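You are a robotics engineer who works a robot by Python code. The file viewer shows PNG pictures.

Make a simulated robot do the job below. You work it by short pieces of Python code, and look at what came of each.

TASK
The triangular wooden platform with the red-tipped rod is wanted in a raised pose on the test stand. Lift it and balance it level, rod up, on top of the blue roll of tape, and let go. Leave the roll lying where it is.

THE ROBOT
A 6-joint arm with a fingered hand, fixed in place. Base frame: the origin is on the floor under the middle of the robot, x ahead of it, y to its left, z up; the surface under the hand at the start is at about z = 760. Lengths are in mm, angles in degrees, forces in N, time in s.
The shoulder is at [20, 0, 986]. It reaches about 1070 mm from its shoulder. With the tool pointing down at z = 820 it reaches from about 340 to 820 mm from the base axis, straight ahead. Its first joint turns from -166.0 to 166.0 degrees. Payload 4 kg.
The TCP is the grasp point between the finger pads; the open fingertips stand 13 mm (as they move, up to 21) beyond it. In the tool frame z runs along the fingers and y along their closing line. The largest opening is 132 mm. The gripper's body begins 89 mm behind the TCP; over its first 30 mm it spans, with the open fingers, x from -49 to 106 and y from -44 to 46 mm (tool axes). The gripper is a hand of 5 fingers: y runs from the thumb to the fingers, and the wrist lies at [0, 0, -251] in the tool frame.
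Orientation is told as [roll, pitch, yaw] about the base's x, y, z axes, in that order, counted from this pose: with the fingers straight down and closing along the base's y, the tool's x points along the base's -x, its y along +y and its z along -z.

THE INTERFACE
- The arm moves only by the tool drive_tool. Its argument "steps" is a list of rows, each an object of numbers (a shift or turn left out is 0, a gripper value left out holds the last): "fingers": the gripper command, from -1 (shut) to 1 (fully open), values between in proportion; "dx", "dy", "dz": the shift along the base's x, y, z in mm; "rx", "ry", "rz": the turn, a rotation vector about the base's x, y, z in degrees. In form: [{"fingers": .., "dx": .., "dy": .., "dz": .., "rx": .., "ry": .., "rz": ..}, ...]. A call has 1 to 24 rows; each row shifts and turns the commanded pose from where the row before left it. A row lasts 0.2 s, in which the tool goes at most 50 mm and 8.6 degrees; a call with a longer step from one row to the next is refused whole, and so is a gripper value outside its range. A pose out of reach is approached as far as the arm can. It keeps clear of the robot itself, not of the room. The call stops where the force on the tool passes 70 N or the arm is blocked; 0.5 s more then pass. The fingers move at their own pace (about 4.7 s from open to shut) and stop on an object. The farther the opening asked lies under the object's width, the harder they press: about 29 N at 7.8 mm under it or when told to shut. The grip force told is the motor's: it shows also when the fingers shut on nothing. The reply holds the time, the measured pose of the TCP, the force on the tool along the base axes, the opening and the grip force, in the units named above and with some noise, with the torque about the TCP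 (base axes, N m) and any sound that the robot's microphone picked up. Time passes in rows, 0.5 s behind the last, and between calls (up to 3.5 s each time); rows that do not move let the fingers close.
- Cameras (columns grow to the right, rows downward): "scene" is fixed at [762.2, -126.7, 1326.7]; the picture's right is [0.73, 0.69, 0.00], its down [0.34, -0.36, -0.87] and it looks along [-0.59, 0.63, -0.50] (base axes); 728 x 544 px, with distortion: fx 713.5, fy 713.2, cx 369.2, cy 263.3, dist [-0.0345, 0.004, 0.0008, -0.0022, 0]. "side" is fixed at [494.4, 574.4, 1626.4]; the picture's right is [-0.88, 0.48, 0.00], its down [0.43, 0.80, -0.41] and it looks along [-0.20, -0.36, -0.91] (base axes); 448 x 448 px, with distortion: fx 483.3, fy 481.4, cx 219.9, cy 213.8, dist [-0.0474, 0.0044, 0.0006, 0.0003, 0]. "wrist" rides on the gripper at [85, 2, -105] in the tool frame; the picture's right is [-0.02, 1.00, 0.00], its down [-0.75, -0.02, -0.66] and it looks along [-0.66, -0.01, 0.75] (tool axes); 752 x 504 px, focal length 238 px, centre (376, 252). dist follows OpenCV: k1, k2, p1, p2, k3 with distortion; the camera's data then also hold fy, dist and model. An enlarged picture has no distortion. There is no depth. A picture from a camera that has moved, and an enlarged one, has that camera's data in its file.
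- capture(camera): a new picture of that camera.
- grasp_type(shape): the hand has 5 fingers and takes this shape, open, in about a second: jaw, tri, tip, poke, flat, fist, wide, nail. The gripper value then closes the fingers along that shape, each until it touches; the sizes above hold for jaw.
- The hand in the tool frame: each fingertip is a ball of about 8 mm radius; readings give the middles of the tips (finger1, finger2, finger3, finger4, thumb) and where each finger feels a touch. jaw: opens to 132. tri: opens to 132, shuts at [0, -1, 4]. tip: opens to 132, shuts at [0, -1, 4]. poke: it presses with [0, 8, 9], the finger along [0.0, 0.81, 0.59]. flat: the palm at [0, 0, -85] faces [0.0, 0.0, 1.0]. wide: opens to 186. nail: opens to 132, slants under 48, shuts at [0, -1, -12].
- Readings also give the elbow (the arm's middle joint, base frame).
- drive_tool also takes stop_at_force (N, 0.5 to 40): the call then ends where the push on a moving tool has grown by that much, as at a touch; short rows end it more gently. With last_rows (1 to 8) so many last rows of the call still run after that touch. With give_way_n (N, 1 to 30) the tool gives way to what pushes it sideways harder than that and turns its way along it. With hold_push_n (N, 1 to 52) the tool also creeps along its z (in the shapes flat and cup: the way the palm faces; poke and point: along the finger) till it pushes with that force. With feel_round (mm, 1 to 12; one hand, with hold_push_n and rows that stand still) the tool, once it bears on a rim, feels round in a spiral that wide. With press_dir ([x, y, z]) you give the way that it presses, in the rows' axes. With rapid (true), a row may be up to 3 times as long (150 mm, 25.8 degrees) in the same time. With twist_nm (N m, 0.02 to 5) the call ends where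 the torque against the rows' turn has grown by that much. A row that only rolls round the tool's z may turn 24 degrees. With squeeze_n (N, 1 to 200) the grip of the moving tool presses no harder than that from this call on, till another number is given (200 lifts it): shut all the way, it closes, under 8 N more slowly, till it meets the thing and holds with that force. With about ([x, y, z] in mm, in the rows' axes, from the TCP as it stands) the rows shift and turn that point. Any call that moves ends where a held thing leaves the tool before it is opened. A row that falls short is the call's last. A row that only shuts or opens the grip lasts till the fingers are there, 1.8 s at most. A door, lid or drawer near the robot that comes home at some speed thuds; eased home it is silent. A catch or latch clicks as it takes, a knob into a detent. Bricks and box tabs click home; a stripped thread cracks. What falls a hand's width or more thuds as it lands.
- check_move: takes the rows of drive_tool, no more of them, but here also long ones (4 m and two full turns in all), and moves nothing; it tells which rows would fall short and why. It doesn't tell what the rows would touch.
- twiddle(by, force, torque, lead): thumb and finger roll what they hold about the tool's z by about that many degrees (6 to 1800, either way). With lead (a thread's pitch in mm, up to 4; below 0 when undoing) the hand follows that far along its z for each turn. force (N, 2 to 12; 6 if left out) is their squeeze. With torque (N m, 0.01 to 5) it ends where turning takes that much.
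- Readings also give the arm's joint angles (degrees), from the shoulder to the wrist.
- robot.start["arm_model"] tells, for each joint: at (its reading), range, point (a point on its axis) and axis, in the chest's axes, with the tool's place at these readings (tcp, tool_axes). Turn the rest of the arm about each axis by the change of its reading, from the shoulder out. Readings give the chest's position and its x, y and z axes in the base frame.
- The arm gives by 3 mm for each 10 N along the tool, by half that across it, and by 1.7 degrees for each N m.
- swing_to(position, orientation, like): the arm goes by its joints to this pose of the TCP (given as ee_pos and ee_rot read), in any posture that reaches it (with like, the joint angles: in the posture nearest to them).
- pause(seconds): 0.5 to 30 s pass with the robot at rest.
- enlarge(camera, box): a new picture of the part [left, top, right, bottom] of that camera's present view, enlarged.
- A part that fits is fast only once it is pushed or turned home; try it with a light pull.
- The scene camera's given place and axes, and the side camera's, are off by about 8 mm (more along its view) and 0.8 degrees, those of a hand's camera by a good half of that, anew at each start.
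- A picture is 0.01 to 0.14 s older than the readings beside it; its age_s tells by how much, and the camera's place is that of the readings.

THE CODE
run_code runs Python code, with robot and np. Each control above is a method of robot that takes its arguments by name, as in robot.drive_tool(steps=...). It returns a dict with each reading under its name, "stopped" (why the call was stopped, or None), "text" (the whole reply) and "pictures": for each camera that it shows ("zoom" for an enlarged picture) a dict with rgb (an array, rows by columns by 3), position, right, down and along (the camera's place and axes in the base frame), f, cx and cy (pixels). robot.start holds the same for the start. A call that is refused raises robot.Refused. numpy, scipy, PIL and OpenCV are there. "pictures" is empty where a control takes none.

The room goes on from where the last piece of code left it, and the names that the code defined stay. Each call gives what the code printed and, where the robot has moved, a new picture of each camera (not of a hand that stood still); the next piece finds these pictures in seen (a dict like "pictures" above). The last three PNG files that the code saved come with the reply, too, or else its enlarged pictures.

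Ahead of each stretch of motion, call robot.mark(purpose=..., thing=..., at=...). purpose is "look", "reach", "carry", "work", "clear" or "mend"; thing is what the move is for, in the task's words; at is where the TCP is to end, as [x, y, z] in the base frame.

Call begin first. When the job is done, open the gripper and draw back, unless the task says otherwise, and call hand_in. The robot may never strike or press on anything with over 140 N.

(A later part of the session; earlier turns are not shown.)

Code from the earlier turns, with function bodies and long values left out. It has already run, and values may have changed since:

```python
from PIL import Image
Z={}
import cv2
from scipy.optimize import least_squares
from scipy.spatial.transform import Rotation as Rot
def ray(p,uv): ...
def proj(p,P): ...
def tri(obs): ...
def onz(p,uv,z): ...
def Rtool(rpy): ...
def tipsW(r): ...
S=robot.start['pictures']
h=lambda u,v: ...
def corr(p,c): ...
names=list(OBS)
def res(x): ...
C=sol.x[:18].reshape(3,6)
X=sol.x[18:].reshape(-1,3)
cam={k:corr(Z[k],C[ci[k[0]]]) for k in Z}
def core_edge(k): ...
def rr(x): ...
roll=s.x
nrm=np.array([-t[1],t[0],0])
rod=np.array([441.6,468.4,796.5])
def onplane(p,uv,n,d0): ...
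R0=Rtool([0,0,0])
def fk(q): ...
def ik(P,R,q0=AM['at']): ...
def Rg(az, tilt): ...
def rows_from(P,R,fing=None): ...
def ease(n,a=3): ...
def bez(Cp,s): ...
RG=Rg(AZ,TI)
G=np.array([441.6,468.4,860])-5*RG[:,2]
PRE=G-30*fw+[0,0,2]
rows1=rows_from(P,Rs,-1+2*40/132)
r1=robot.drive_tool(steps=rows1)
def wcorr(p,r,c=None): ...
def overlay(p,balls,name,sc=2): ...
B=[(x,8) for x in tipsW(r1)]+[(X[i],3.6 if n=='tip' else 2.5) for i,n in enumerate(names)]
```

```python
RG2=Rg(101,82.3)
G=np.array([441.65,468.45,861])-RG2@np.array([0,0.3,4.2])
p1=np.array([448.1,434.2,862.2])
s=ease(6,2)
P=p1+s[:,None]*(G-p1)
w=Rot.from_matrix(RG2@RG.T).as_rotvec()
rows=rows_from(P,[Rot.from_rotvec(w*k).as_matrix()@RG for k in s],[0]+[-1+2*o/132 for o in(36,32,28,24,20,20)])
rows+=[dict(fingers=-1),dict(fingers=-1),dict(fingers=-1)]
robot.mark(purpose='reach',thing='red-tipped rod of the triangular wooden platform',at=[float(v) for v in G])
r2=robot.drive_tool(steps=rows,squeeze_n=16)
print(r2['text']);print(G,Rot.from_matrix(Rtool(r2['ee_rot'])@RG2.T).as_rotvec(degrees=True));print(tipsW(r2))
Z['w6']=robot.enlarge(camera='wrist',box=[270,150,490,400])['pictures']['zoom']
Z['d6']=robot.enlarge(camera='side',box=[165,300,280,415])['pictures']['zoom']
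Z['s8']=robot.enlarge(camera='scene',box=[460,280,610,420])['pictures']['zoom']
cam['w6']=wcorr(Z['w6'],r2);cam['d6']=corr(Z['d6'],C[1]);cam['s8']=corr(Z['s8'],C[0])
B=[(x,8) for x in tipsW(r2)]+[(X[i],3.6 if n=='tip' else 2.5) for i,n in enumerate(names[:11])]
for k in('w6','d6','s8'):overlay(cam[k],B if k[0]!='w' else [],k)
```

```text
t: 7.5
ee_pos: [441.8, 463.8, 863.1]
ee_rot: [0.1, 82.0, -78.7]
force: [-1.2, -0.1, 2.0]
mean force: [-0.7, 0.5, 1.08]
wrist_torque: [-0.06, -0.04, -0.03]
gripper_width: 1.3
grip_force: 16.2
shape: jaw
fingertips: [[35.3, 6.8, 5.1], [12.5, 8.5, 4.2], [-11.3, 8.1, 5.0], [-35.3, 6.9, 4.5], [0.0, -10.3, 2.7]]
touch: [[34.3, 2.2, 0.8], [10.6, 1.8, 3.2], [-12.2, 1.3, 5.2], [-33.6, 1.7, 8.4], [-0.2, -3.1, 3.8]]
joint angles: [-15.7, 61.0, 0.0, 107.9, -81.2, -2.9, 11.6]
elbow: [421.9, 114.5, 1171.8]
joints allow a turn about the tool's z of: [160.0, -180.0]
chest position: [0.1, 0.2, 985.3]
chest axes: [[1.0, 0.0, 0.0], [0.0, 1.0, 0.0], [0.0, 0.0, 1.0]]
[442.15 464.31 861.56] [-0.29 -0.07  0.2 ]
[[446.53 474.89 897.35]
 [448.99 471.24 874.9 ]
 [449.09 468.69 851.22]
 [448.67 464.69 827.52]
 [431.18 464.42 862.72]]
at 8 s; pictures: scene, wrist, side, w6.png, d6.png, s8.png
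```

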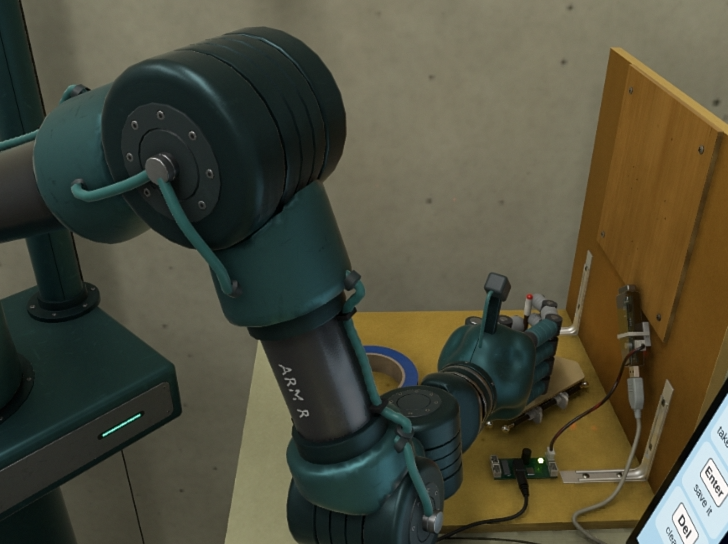

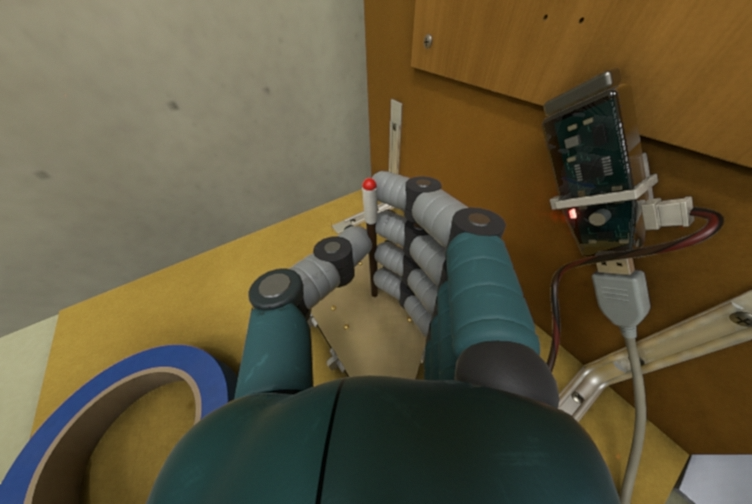

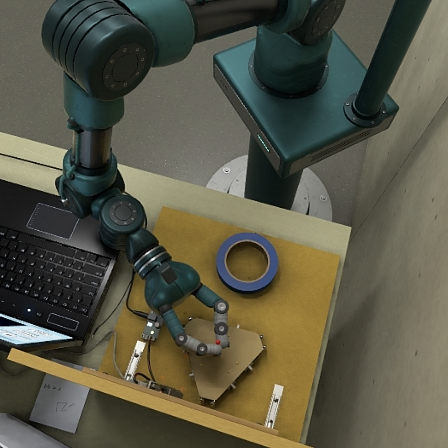

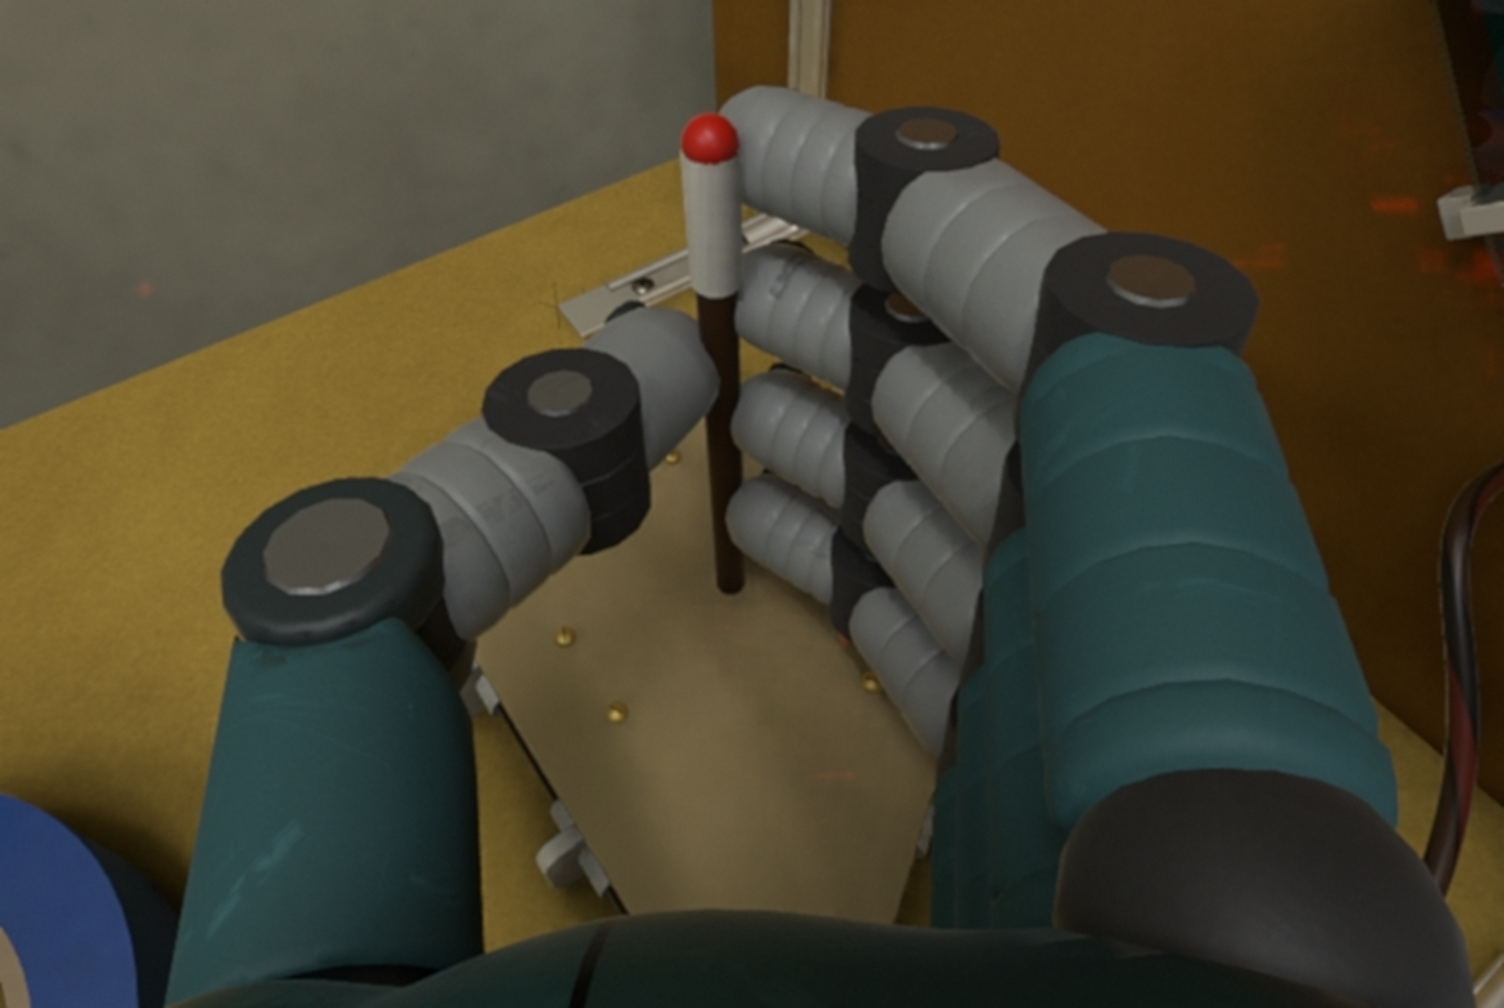

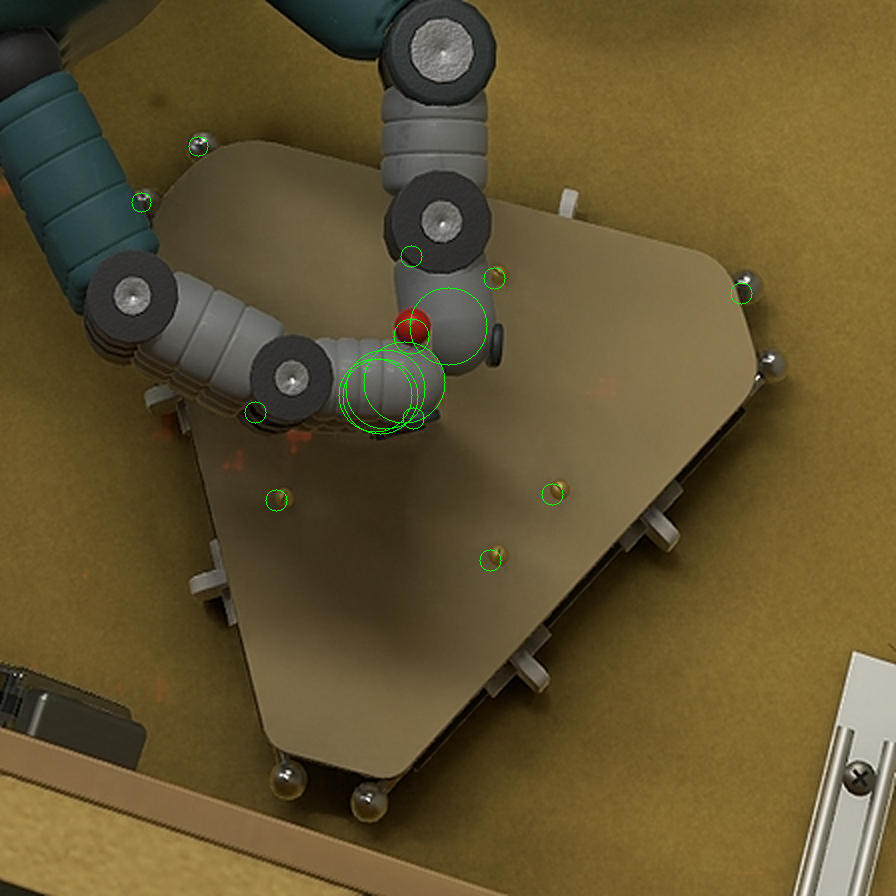

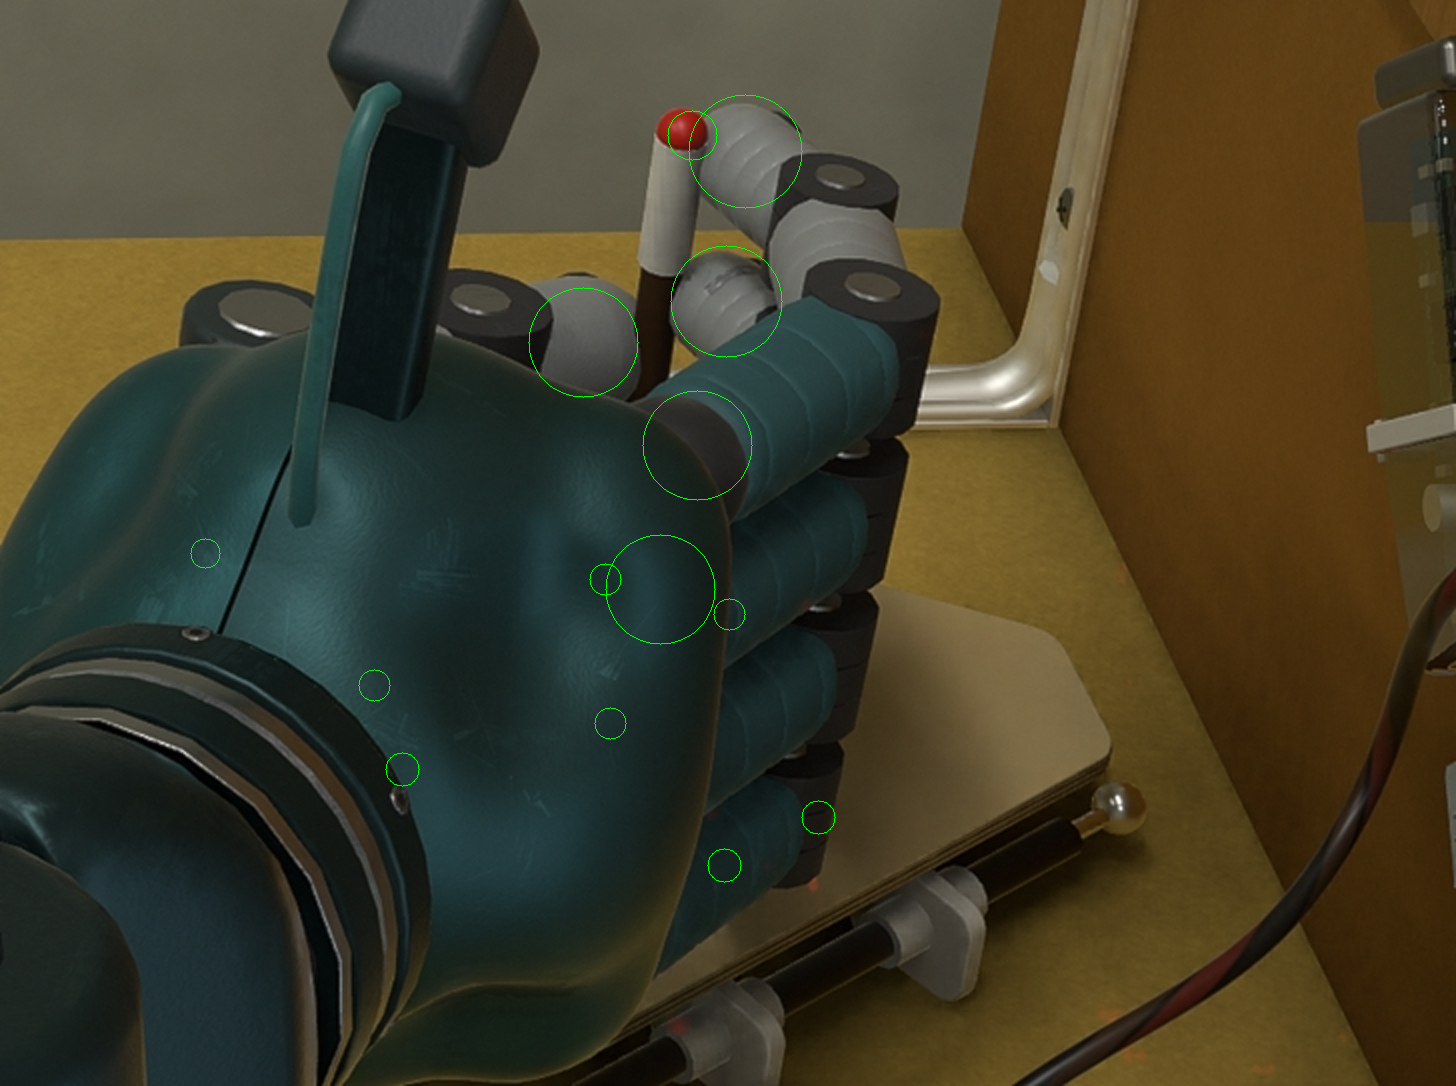

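```python
p2=np.array(r2['ee_pos'])
D=np.array([317.4-440.4,346.6-468.0,25.4])
robot.mark(purpose='carry',thing='triangular wooden platform onto the blue roll of tape',at=[float(v) for v in p2+D])
P=bez([[0,0,0],[0,0,25],[-1,-1,44],[-16,-16,50]],ease(8,3))
r3=robot.drive_tool(steps=rows_from(P,[RG2]*len(P)))
print(r3['text'])
Z['w7']=robot.enlarge(camera='wrist',box=[270,150,490,400])['pictures']['zoom']
Z['d7']=robot.enlarge(camera='side',box=[165,280,285,400])['pictures']['zoom']
Z['s9']=robot.enlarge(camera='scene',box=[450,245,600,395])['pictures']['zoom']
cam['w7']=wcorr(Z['w7'],r3);cam['d7']=corr(Z['d7'],C[1]);cam['s9']=corr(Z['s9'],C[0])
dd=np.array(r3['ee_pos'])-p2+[-1.2,-.4,0]
B=[(X[i]+dd,3.6 if n=='tip' else 2.5) for i,n in enumerate(names[:11])]
for k in('w7','d7','s9'):overlay(cam[k],B if k[0]!='w' else [],k)
```

```text
t: 9.4
ee_pos: [426.4, 448.9, 912.4]
ee_rot: [0.1, 82.1, -78.8]
force: [-0.6, -0.1, -0.8]
wrist_torque: [-0.03, -0.02, -0.02]
gripper_width: 0.2
grip_force: 15.7
shape: jaw
fingertips: [[34.7, 0.8, 2.4], [12.6, 6.1, 4.6], [-12.4, 11.0, 6.0], [-35.4, 0.8, 1.5], [0.1, -6.2, 1.1]]
touch: [-, [9.7, 8.8, -4.6], [-10.3, 4.6, 6.7], -, [-2.4, 0.9, 1.1]]
joint angles: [-14.5, 54.2, 0.0, 114.0, -81.4, -1.6, 12.1]
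elbow: [400.1, 97.6, 1218.9]
joints allow a turn about the tool's z of: [160.0, -180.0]
chest position: [0.1, 0.2, 985.3]
chest axes: [[1.0, 0.0, 0.0], [0.0, 1.0, 0.0], [0.0, 0.0, 1.0]]
at 9 s; pictures: scene, wrist, side, w7.png, d7.png, s9.png
```

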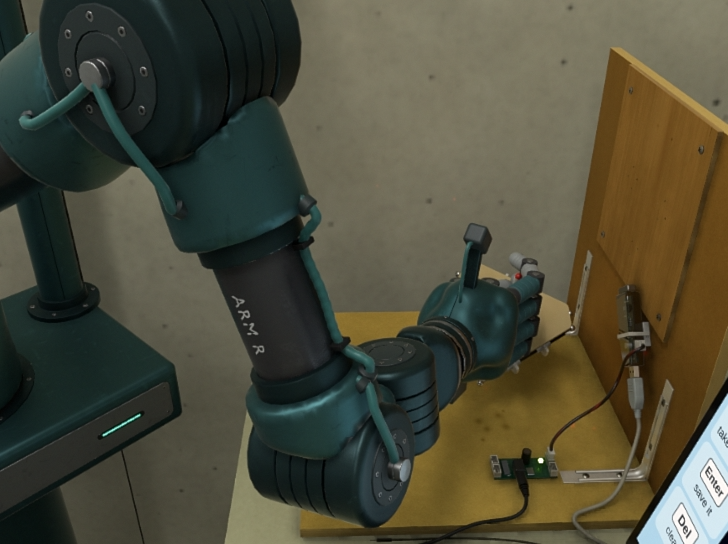

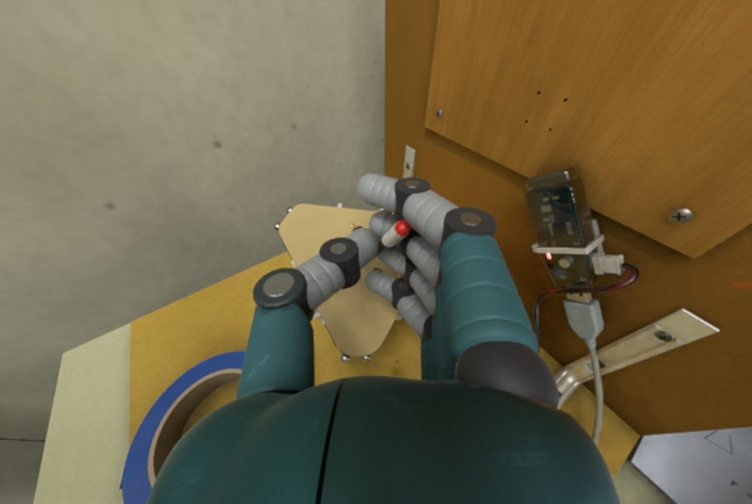

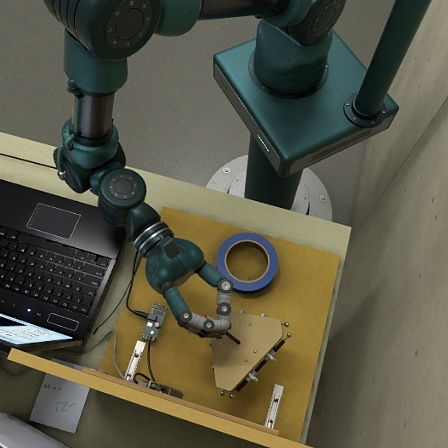

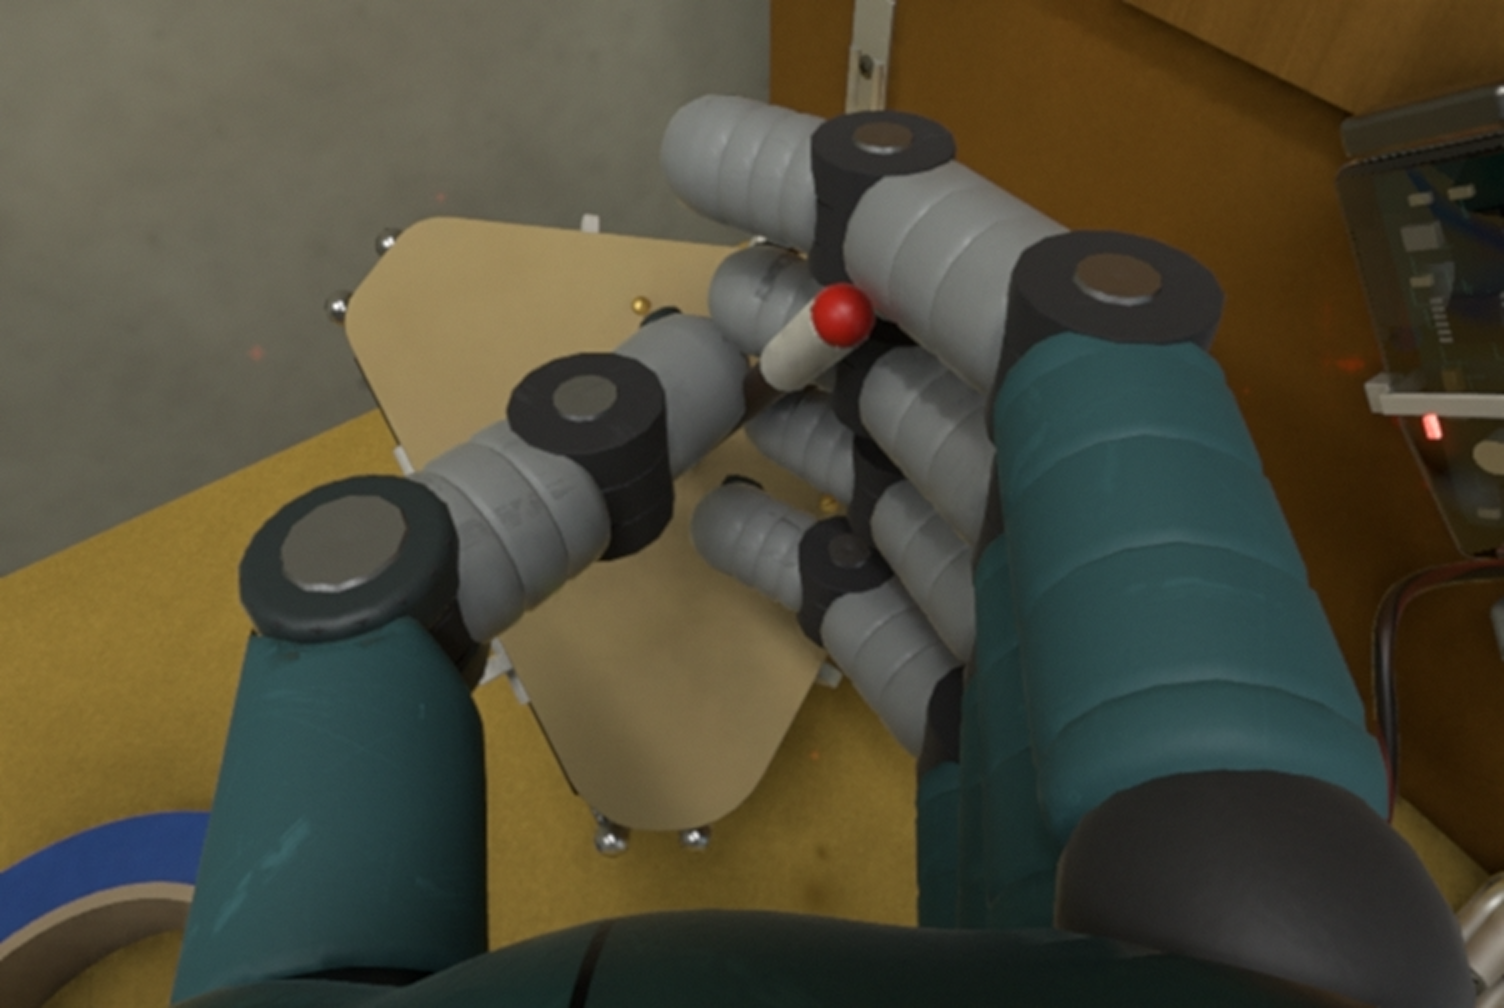

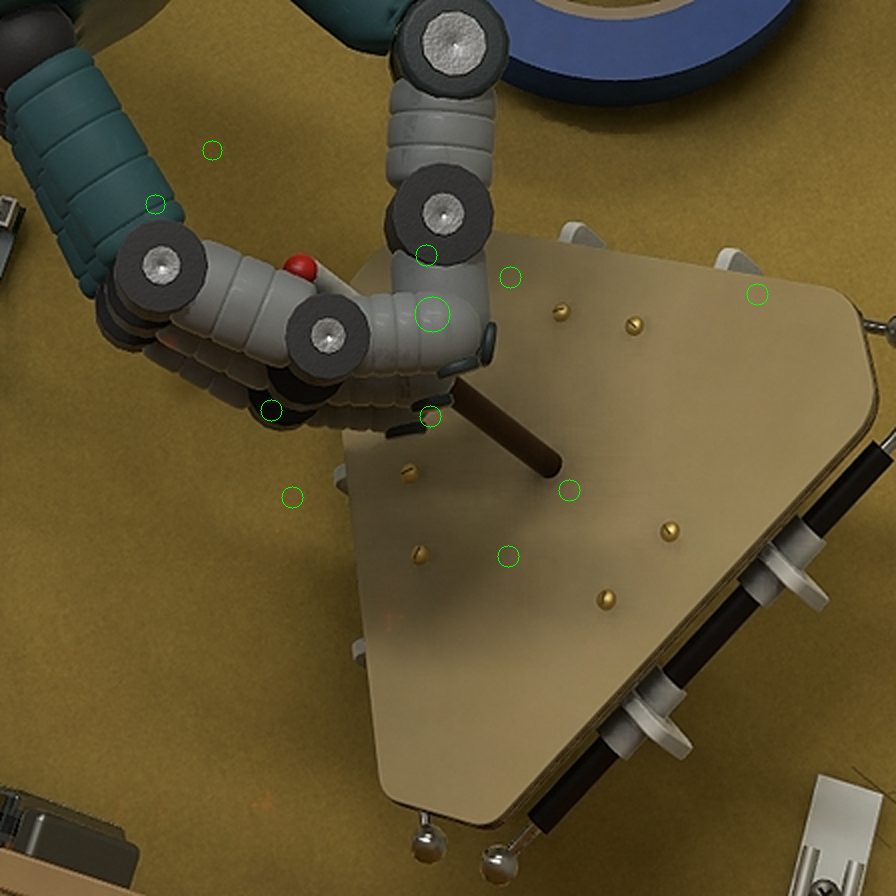

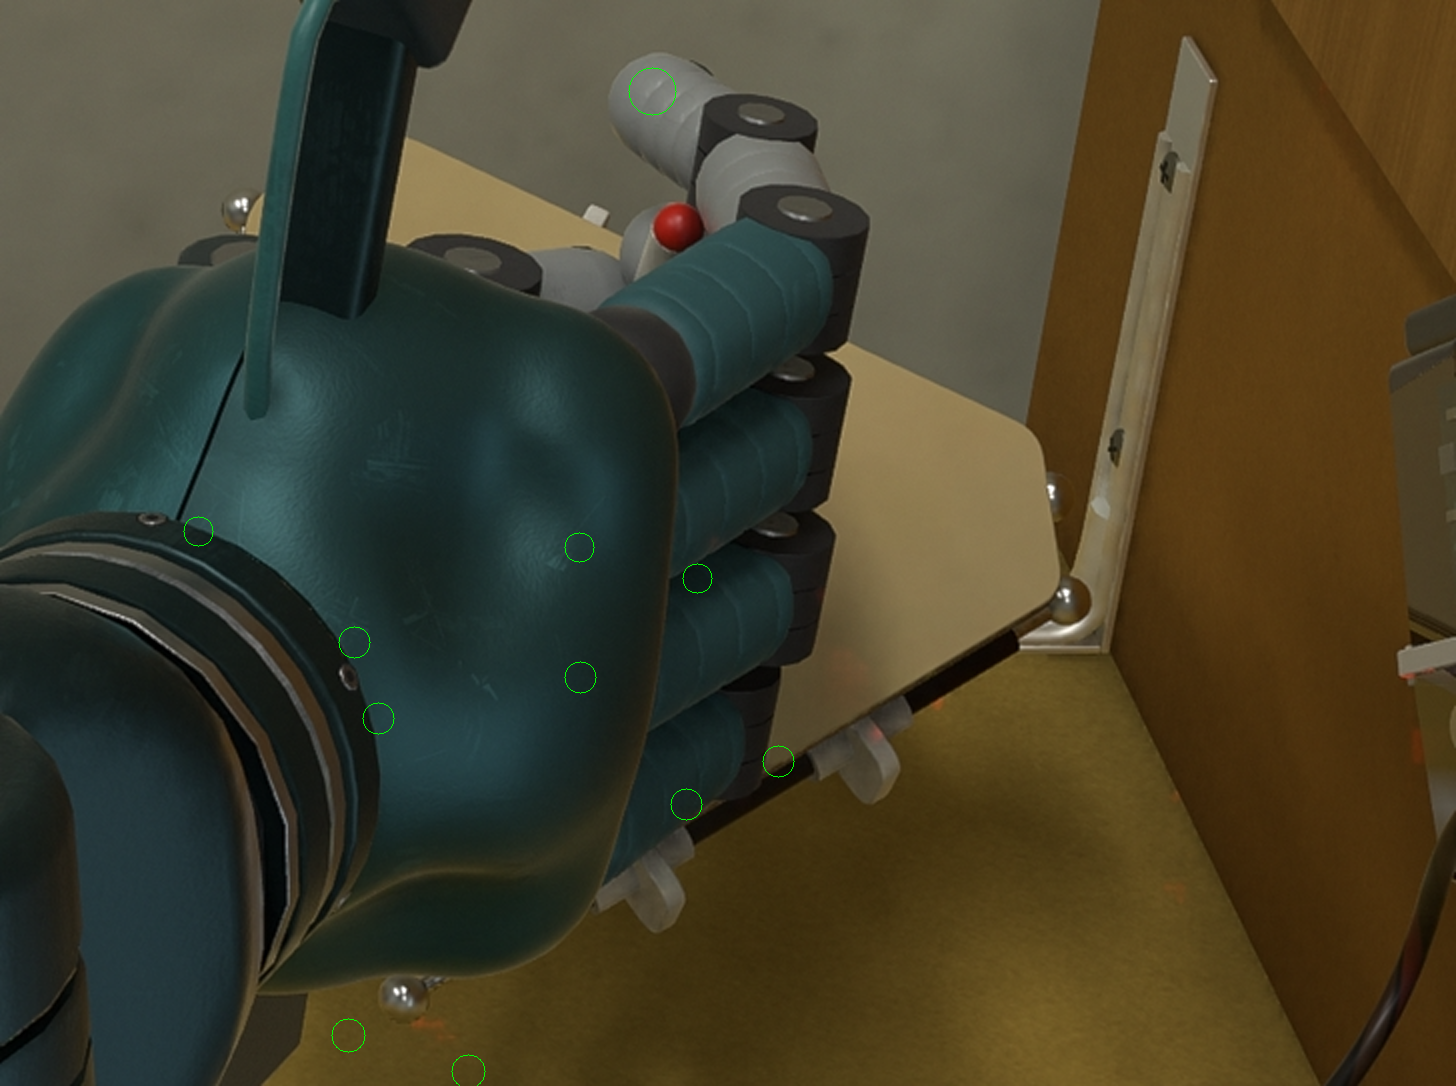

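```python
M={n:X[i]-rod for i,n in enumerate(names[:11])}
def fitpose(obs,x0):
    def f(x):
        R=Rot.from_rotvec(x[3:]).as_matrix()
        return np.concatenate([(proj(p,R@M[n]+x[:3])[0]-uv)*wt for p,n,uv,wt in obs])
    s=least_squares(f,x0);return s.x[:3],Rot.from_rotvec(s.x[3:]).as_matrix(),s.fun
obs=[(cam['d7'],n,h(*uv),1) for n,uv in dict(tip=(301,268),A=(634,326),B=(561,312),C=(409,472),D=(420,554),E=(606,599),F=(669,531)).items()]
obs+=[(cam['s9'],n,h(*uv),1) for n,uv in dict(tip=(678,227),b2=(403,998)).items()]
obs+=[(cam['w7'],n,h(*uv),.05) for n,uv in dict(tip=(842,315),F=(640,304),b1=(610,838),b2=(695,838),b3=(338,306)).items()]
po,Ro,e=fitpose(obs,np.r_[400,480,860,0.5,0.3,0]);print(po,Ro[:,2],np.degrees(np.arccos(Ro[2,2])),Rot.from_matrix(Ro).as_rotvec(degrees=True),e)
R3=Rtool(r3['ee_rot']);p3=np.array(r3['ee_pos'])
print('in tool: base',(po-p3)@R3,'axis',Ro[:,2]@R3,'tip',(po+Ro@M['tip']-p3)@R3)
def red(p):
    im=p['rgb'].astype(int);m=((im[...,0]>110)&(im[...,0]>2.6*im[...,1])&(im[...,0]>2.6*im[...,2])&(abs(im[...,1]-im[...,2])<18)).astype(np.uint8)
    n,l,st,c=cv2.connectedComponentsWithStats(m);i=1+np.argmax(st[1:,4]);return c[i],st[i,4]
w=robot.enlarge(camera='wrist',box=[270,150,490,400]);print(w['text'])
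print(red(Z['w7']),red(w['pictures']['zoom']))
```

```text
[408.15 476.4  855.76] [ 0.33 -0.42  0.84] 32.43386004747557 [24.62 21.12 -4.  ] [-0.49  1.7  -0.03 -0.52  0.    0.    0.1   0.24 -0.6   0.04 -0.19  0.34
 -0.06 -0.49 -1.3   0.04  0.1  -0.56  0.13  0.16  0.05  0.1   0.07  0.12
  0.06  0.06  0.16  0.06]
in tool: base [-51.9  -12.63  38.  ] axis [ 0.77  0.25 -0.59] tip [ 28.48  13.21 -23.34]
2.02 times; it has an f, cx and cy of its own
(array([417.85, 155.85]), np.int32(462)) (array([416.87, 155.44]), np.int32(389))
at 9 s; pictures: 032_zoom.png
```

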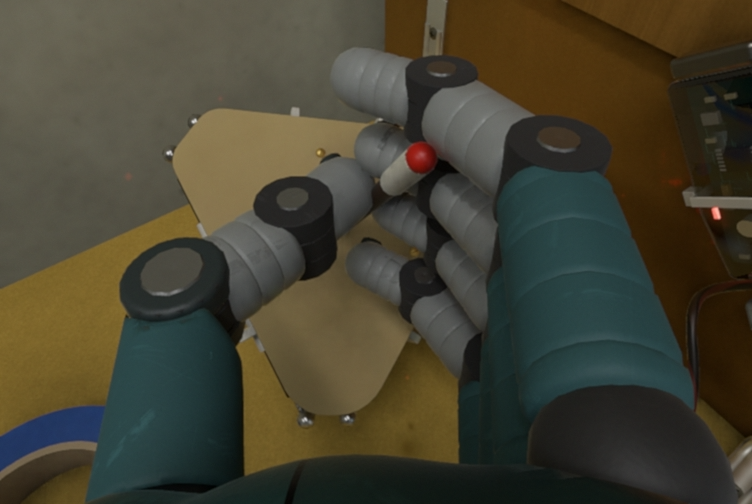

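```python
o_t=(po-p3)@R3; Ro_t=R3.T@Ro
# platform hull points
def rz(a):return Rot.from_euler('z',a,degrees=True).as_matrix()
hull=np.array([rz(a)@np.array(v) for a in(0,120,240) for v in([49.6,-33.2,-24.5],[59,6.7,-24.5],M['b1']-[0,0,4],M['b2']-[0,0,4])])
def plan(yaw,n=12):
    s=ease(n,4);sr=np.r_[ease(8,3),np.ones(n-8)]
    Rf=rz(yaw);w=Rot.from_matrix(Rf@Ro.T).as_rotvec()
    end=np.array([317.4,346.6,797.4+24.5+20])
    O=bez([po,po+[-12,-18,0],end+[25,36,6],end],s)
    RR=[Rot.from_rotvec(w*k).as_matrix()@Ro for k in sr]
    RT=[R@Ro_t.T for R in RR];PT=np.array([o-R@o_t for o,R in zip(O,RT)])
    return O,RR,PT,RT
for yaw in(-4,4):
    O,RR,PT,RT=plan(yaw);q=r3['joint angles']
    for o,R,p,Rt in zip(O,RR,PT,RT):
        q,e=ik(p,Rt,q);H=hull@R.T+o
        print(o.round(),p.round(),q.round(),round(e,1),'low',H[:,2].min().round(),'d roll',(np.hypot(*(H[:,:2]-roll[:2]).T).min()-56).round(),'wall',(95-((H-rod)@nrm).max()).round())
    rows=rows_from(PT,RT);print(max(np.linalg.norm([r['rx'],r['ry'],r['rz']]) for r in rows),RT[-1][:,2])
    print(robot.check_move(steps=rows+[dict(dz=-24)])['text'])
```

```text
[408. 476. 856.] [426. 449. 912.] [-15.  54.   0. 114. -82.  -2.  12.] 0.0 low 800.0 d roll 49.0 wall 33.0
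[408. 476. 856.] [425. 449. 913.] [-15.  54.   0. 114. -81.  -2.  12.] 0.0 low 801.0 d roll 47.0 wall 34.0
[405. 472. 856.] [421. 448. 915.] [-15.  51.   0. 116. -78.  -2.  12.] 0.0 low 804.0 d roll 43.0 wall 37.0
[401. 466. 855.] [413. 446. 917.] [-16.  47.   0. 118. -73.  -1.  11.] 0.0 low 809.0 d roll 34.0 wall 46.0
[392. 454. 854.] [400. 439. 918.] [-17.  42.   0. 122. -66.  -1.  10.] 0.0 low 815.0 d roll 18.0 wall 60.0
[381. 437. 853.] [384. 428. 918.] [-18.  37.   0. 126. -60.  -1.   9.] 0.0 low 819.0 d roll -3.0 wall 80.0
[368. 418. 851.] [367. 415. 917.] [-19.  33.   0. 130. -55.  -2.   7.] 0.0 low 822.0 d roll -26.0 wall 103.0
[354. 399. 849.] [351. 398. 914.] [-19.  30.   0. 134. -52.  -2.   5.] 0.0 low 823.0 d roll -47.0 wall 127.0
[340. 380. 847.] [337. 380. 912.] [-18.  29.   0. 138. -52.  -3.   1.] 0.0 low 822.0 d roll -36.0 wall 150.0
[329. 364. 845.] [326. 364. 910.] [-16.  28.   0. 141. -53.  -3.  -2.] 0.0 low 820.0 d roll -17.0 wall 169.0
[322. 354. 843.] [319. 354. 908.] [-15.  28.   0. 143. -53.  -3.  -4.] 0.0 low 819.0 d roll -5.0 wall 181.0
[319. 348. 842.] [315. 349. 908.] [-14.  28.   0. 144. -53.  -3.  -5.] 0.0 low 818.0 d roll 1.0 wall 187.0
[317. 347. 842.] [314. 347. 907.] [-14.  28.   0. 144. -53.  -3.  -6.] 0.0 low 817.0 d roll 3.0 wall 189.0
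6.48680553609245 [-0.06  0.81 -0.59]
every row is in reach
fingertips at the last pose, as now bent (base frame): [[302.0, 366.0, 908.0], [314.0, 357.0, 891.0], [326.0, 346.0, 873.0], [326.0, 328.0, 855.0], [307.0, 344.0, 881.0]]
[408. 476. 856.] [426. 449. 912.] [-15.  54.   0. 114. -82.  -2.  12.] 0.0 low 800.0 d roll 49.0 wall 33.0
[408. 476. 856.] [425. 449. 913.] [-15.  54.   0. 114. -81.  -1.  12.] 0.0 low 801.0 d roll 47.0 wall 34.0
[405. 472. 856.] [421. 448. 915.] [-15.  51.   0. 115. -78.  -0.  12.] 0.0 low 804.0 d roll 43.0 wall 38.0
[401. 466. 855.] [413. 446. 917.] [-16.  48.   0. 116. -73.   1.  11.] 0.0 low 809.0 d roll 34.0 wall 46.0
[392. 454. 854.] [401. 440. 918.] [-17.  43.   0. 118. -68.   3.  10.] 0.0 low 815.0 d roll 19.0 wall 60.0
[381. 437. 853.] [384. 428. 918.] [-18.  39.   0. 122. -62.   5.   7.] 0.0 low 819.0 d roll -2.0 wall 80.0
[368. 418. 851.] [367. 414. 917.] [-19.  35.   0. 125. -58.   6.   5.] 0.0 low 822.0 d roll -23.0 wall 103.0
[354. 399. 849.] [351. 398. 914.] [-18.  32.   0. 129. -55.   6.   2.] 0.0 low 823.0 d roll -40.0 wall 126.0
[340. 380. 847.] [337. 379. 912.] [-17.  31.   0. 133. -54.   6.  -2.] 0.0 low 822.0 d roll -33.0 wall 150.0
[329. 364. 845.] [326. 364. 910.] [-15.  30.   0. 136. -54.   6.  -5.] 0.0 low 820.0 d roll -17.0 wall 168.0
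[322. 354. 843.] [319. 353. 908.] [-14.  29.   0. 138. -54.   6.  -7.] 0.0 low 819.0 d roll -5.0 wall 181.0
[319. 348. 842.] [315. 348. 908.] [-13.  29.   0. 139. -54.   6.  -8.] 0.0 low 818.0 d roll 1.0 wall 187.0
[317. 347. 842.] [314. 346. 907.] [-13.  29.   0. 139. -54.   6.  -8.] 0.0 low 817.0 d roll 3.0 wall 189.0
6.680997678648401 [-0.17  0.79 -0.59]
every row is in reach
fingertips at the last pose, as now bent (base frame): [[299.0, 364.0, 908.0], [313.0, 356.0, 891.0], [326.0, 347.0, 873.0], [328.0, 330.0, 855.0], [308.0, 343.0, 881.0]]
at 9 s; pictures: scene, wrist, side
```

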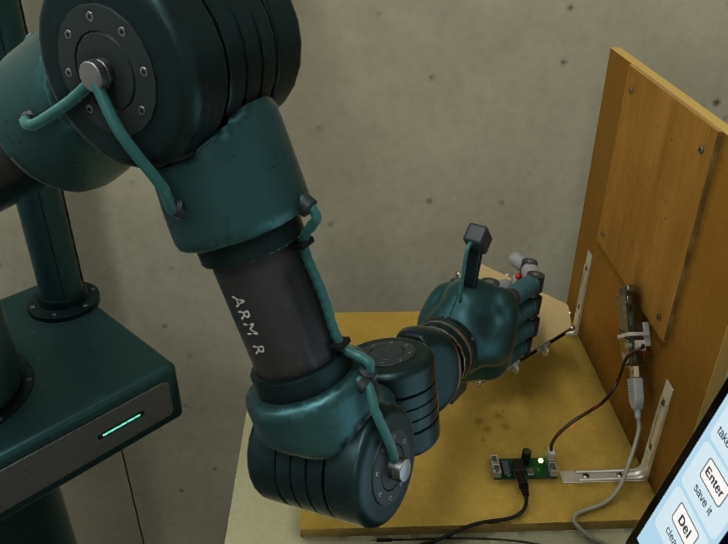

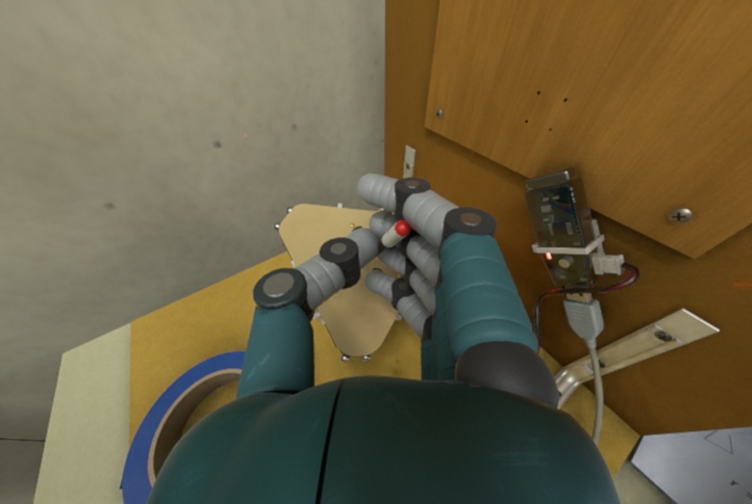

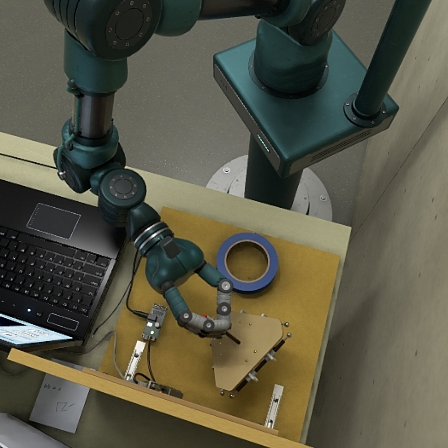

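```python
s=ease(9,3);w=Rot.from_matrix(rz(3)@Ro.T).as_rotvec()
O=po+s[:,None]*(np.array([394,452,840.])-po)
RR=[Rot.from_rotvec(w*k).as_matrix()@Ro for k in s]
RT=[R@Ro_t.T for R in RR];PT=np.array([o-R@o_t for o,R in zip(O,RT)])
robot.mark(purpose='mend',thing='triangular wooden platform, levelled after it swivelled in the grip',at=[float(v) for v in PT[-1]])
r4=robot.drive_tool(steps=rows_from(PT,RT))
print(r4['text'])
def look(r,po,Ro,tag):
    out={}
    Pm=np.array([po+Ro@M[n] for n in M]+[po+Ro@v for v in hull])
    for c,k,i in(('scene','s',0),('side','d',1)):
        uv=proj(corr(S[c],C[i]),Pm);a=uv.min(0)-10;b=uv.max(0)+10
        out[k]=corr(robot.enlarge(camera=c,box=[int(a[0]),int(a[1]),int(b[0]),int(b[1])])['pictures']['zoom'],C[i])
        overlay(out[k],[(po+Ro@M[n],3.6 if n in('tip','b1','b2','b3') else 2.5) for n in M],k+tag)
    out['w']=wcorr(robot.enlarge(camera='wrist',box=[270,150,490,400])['pictures']['zoom'],r);overlay(out['w'],[],'w'+tag)
    return out
R4=Rtool(r4['ee_rot']);p4=np.array(r4['ee_pos'])
L4=look(r4,p4+R4@o_t,R4@Ro_t,'_4')
```

```text
t: 11.7
ee_pos: [389.6, 451.2, 906.7]
ee_rot: [22.7, 50.4, -50.2]
force: [0.7, -0.1, 0.0]
wrist_torque: [0.01, -0.01, -0.02]
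gripper_width: 0.2
grip_force: 16.0
shape: jaw
fingertips: [[34.7, 0.8, 2.4], [12.2, 4.9, 4.7], [-11.8, 9.4, 4.8], [-35.4, 0.8, 1.5], [0.1, -6.2, 1.1]]
touch: [-, -, [-9.2, 4.0, 4.6], -, [-2.4, -0.3, 1.9]]
joint angles: [-23.5, 36.0, 0.0, 118.7, -52.6, 5.4, 9.6]
elbow: [293.7, 121.6, 1328.7]
joints allow a turn about the tool's z of: [160.0, -180.0]
chest position: [-0.0, 0.2, 985.3]
chest axes: [[1.0, 0.0, 0.0001], [0.0, 1.0, 0.0], [-0.0001, 0.0, 1.0]]
at 12 s; pictures: scene, wrist, side, s_4.png, d_4.png, w_4.png
```

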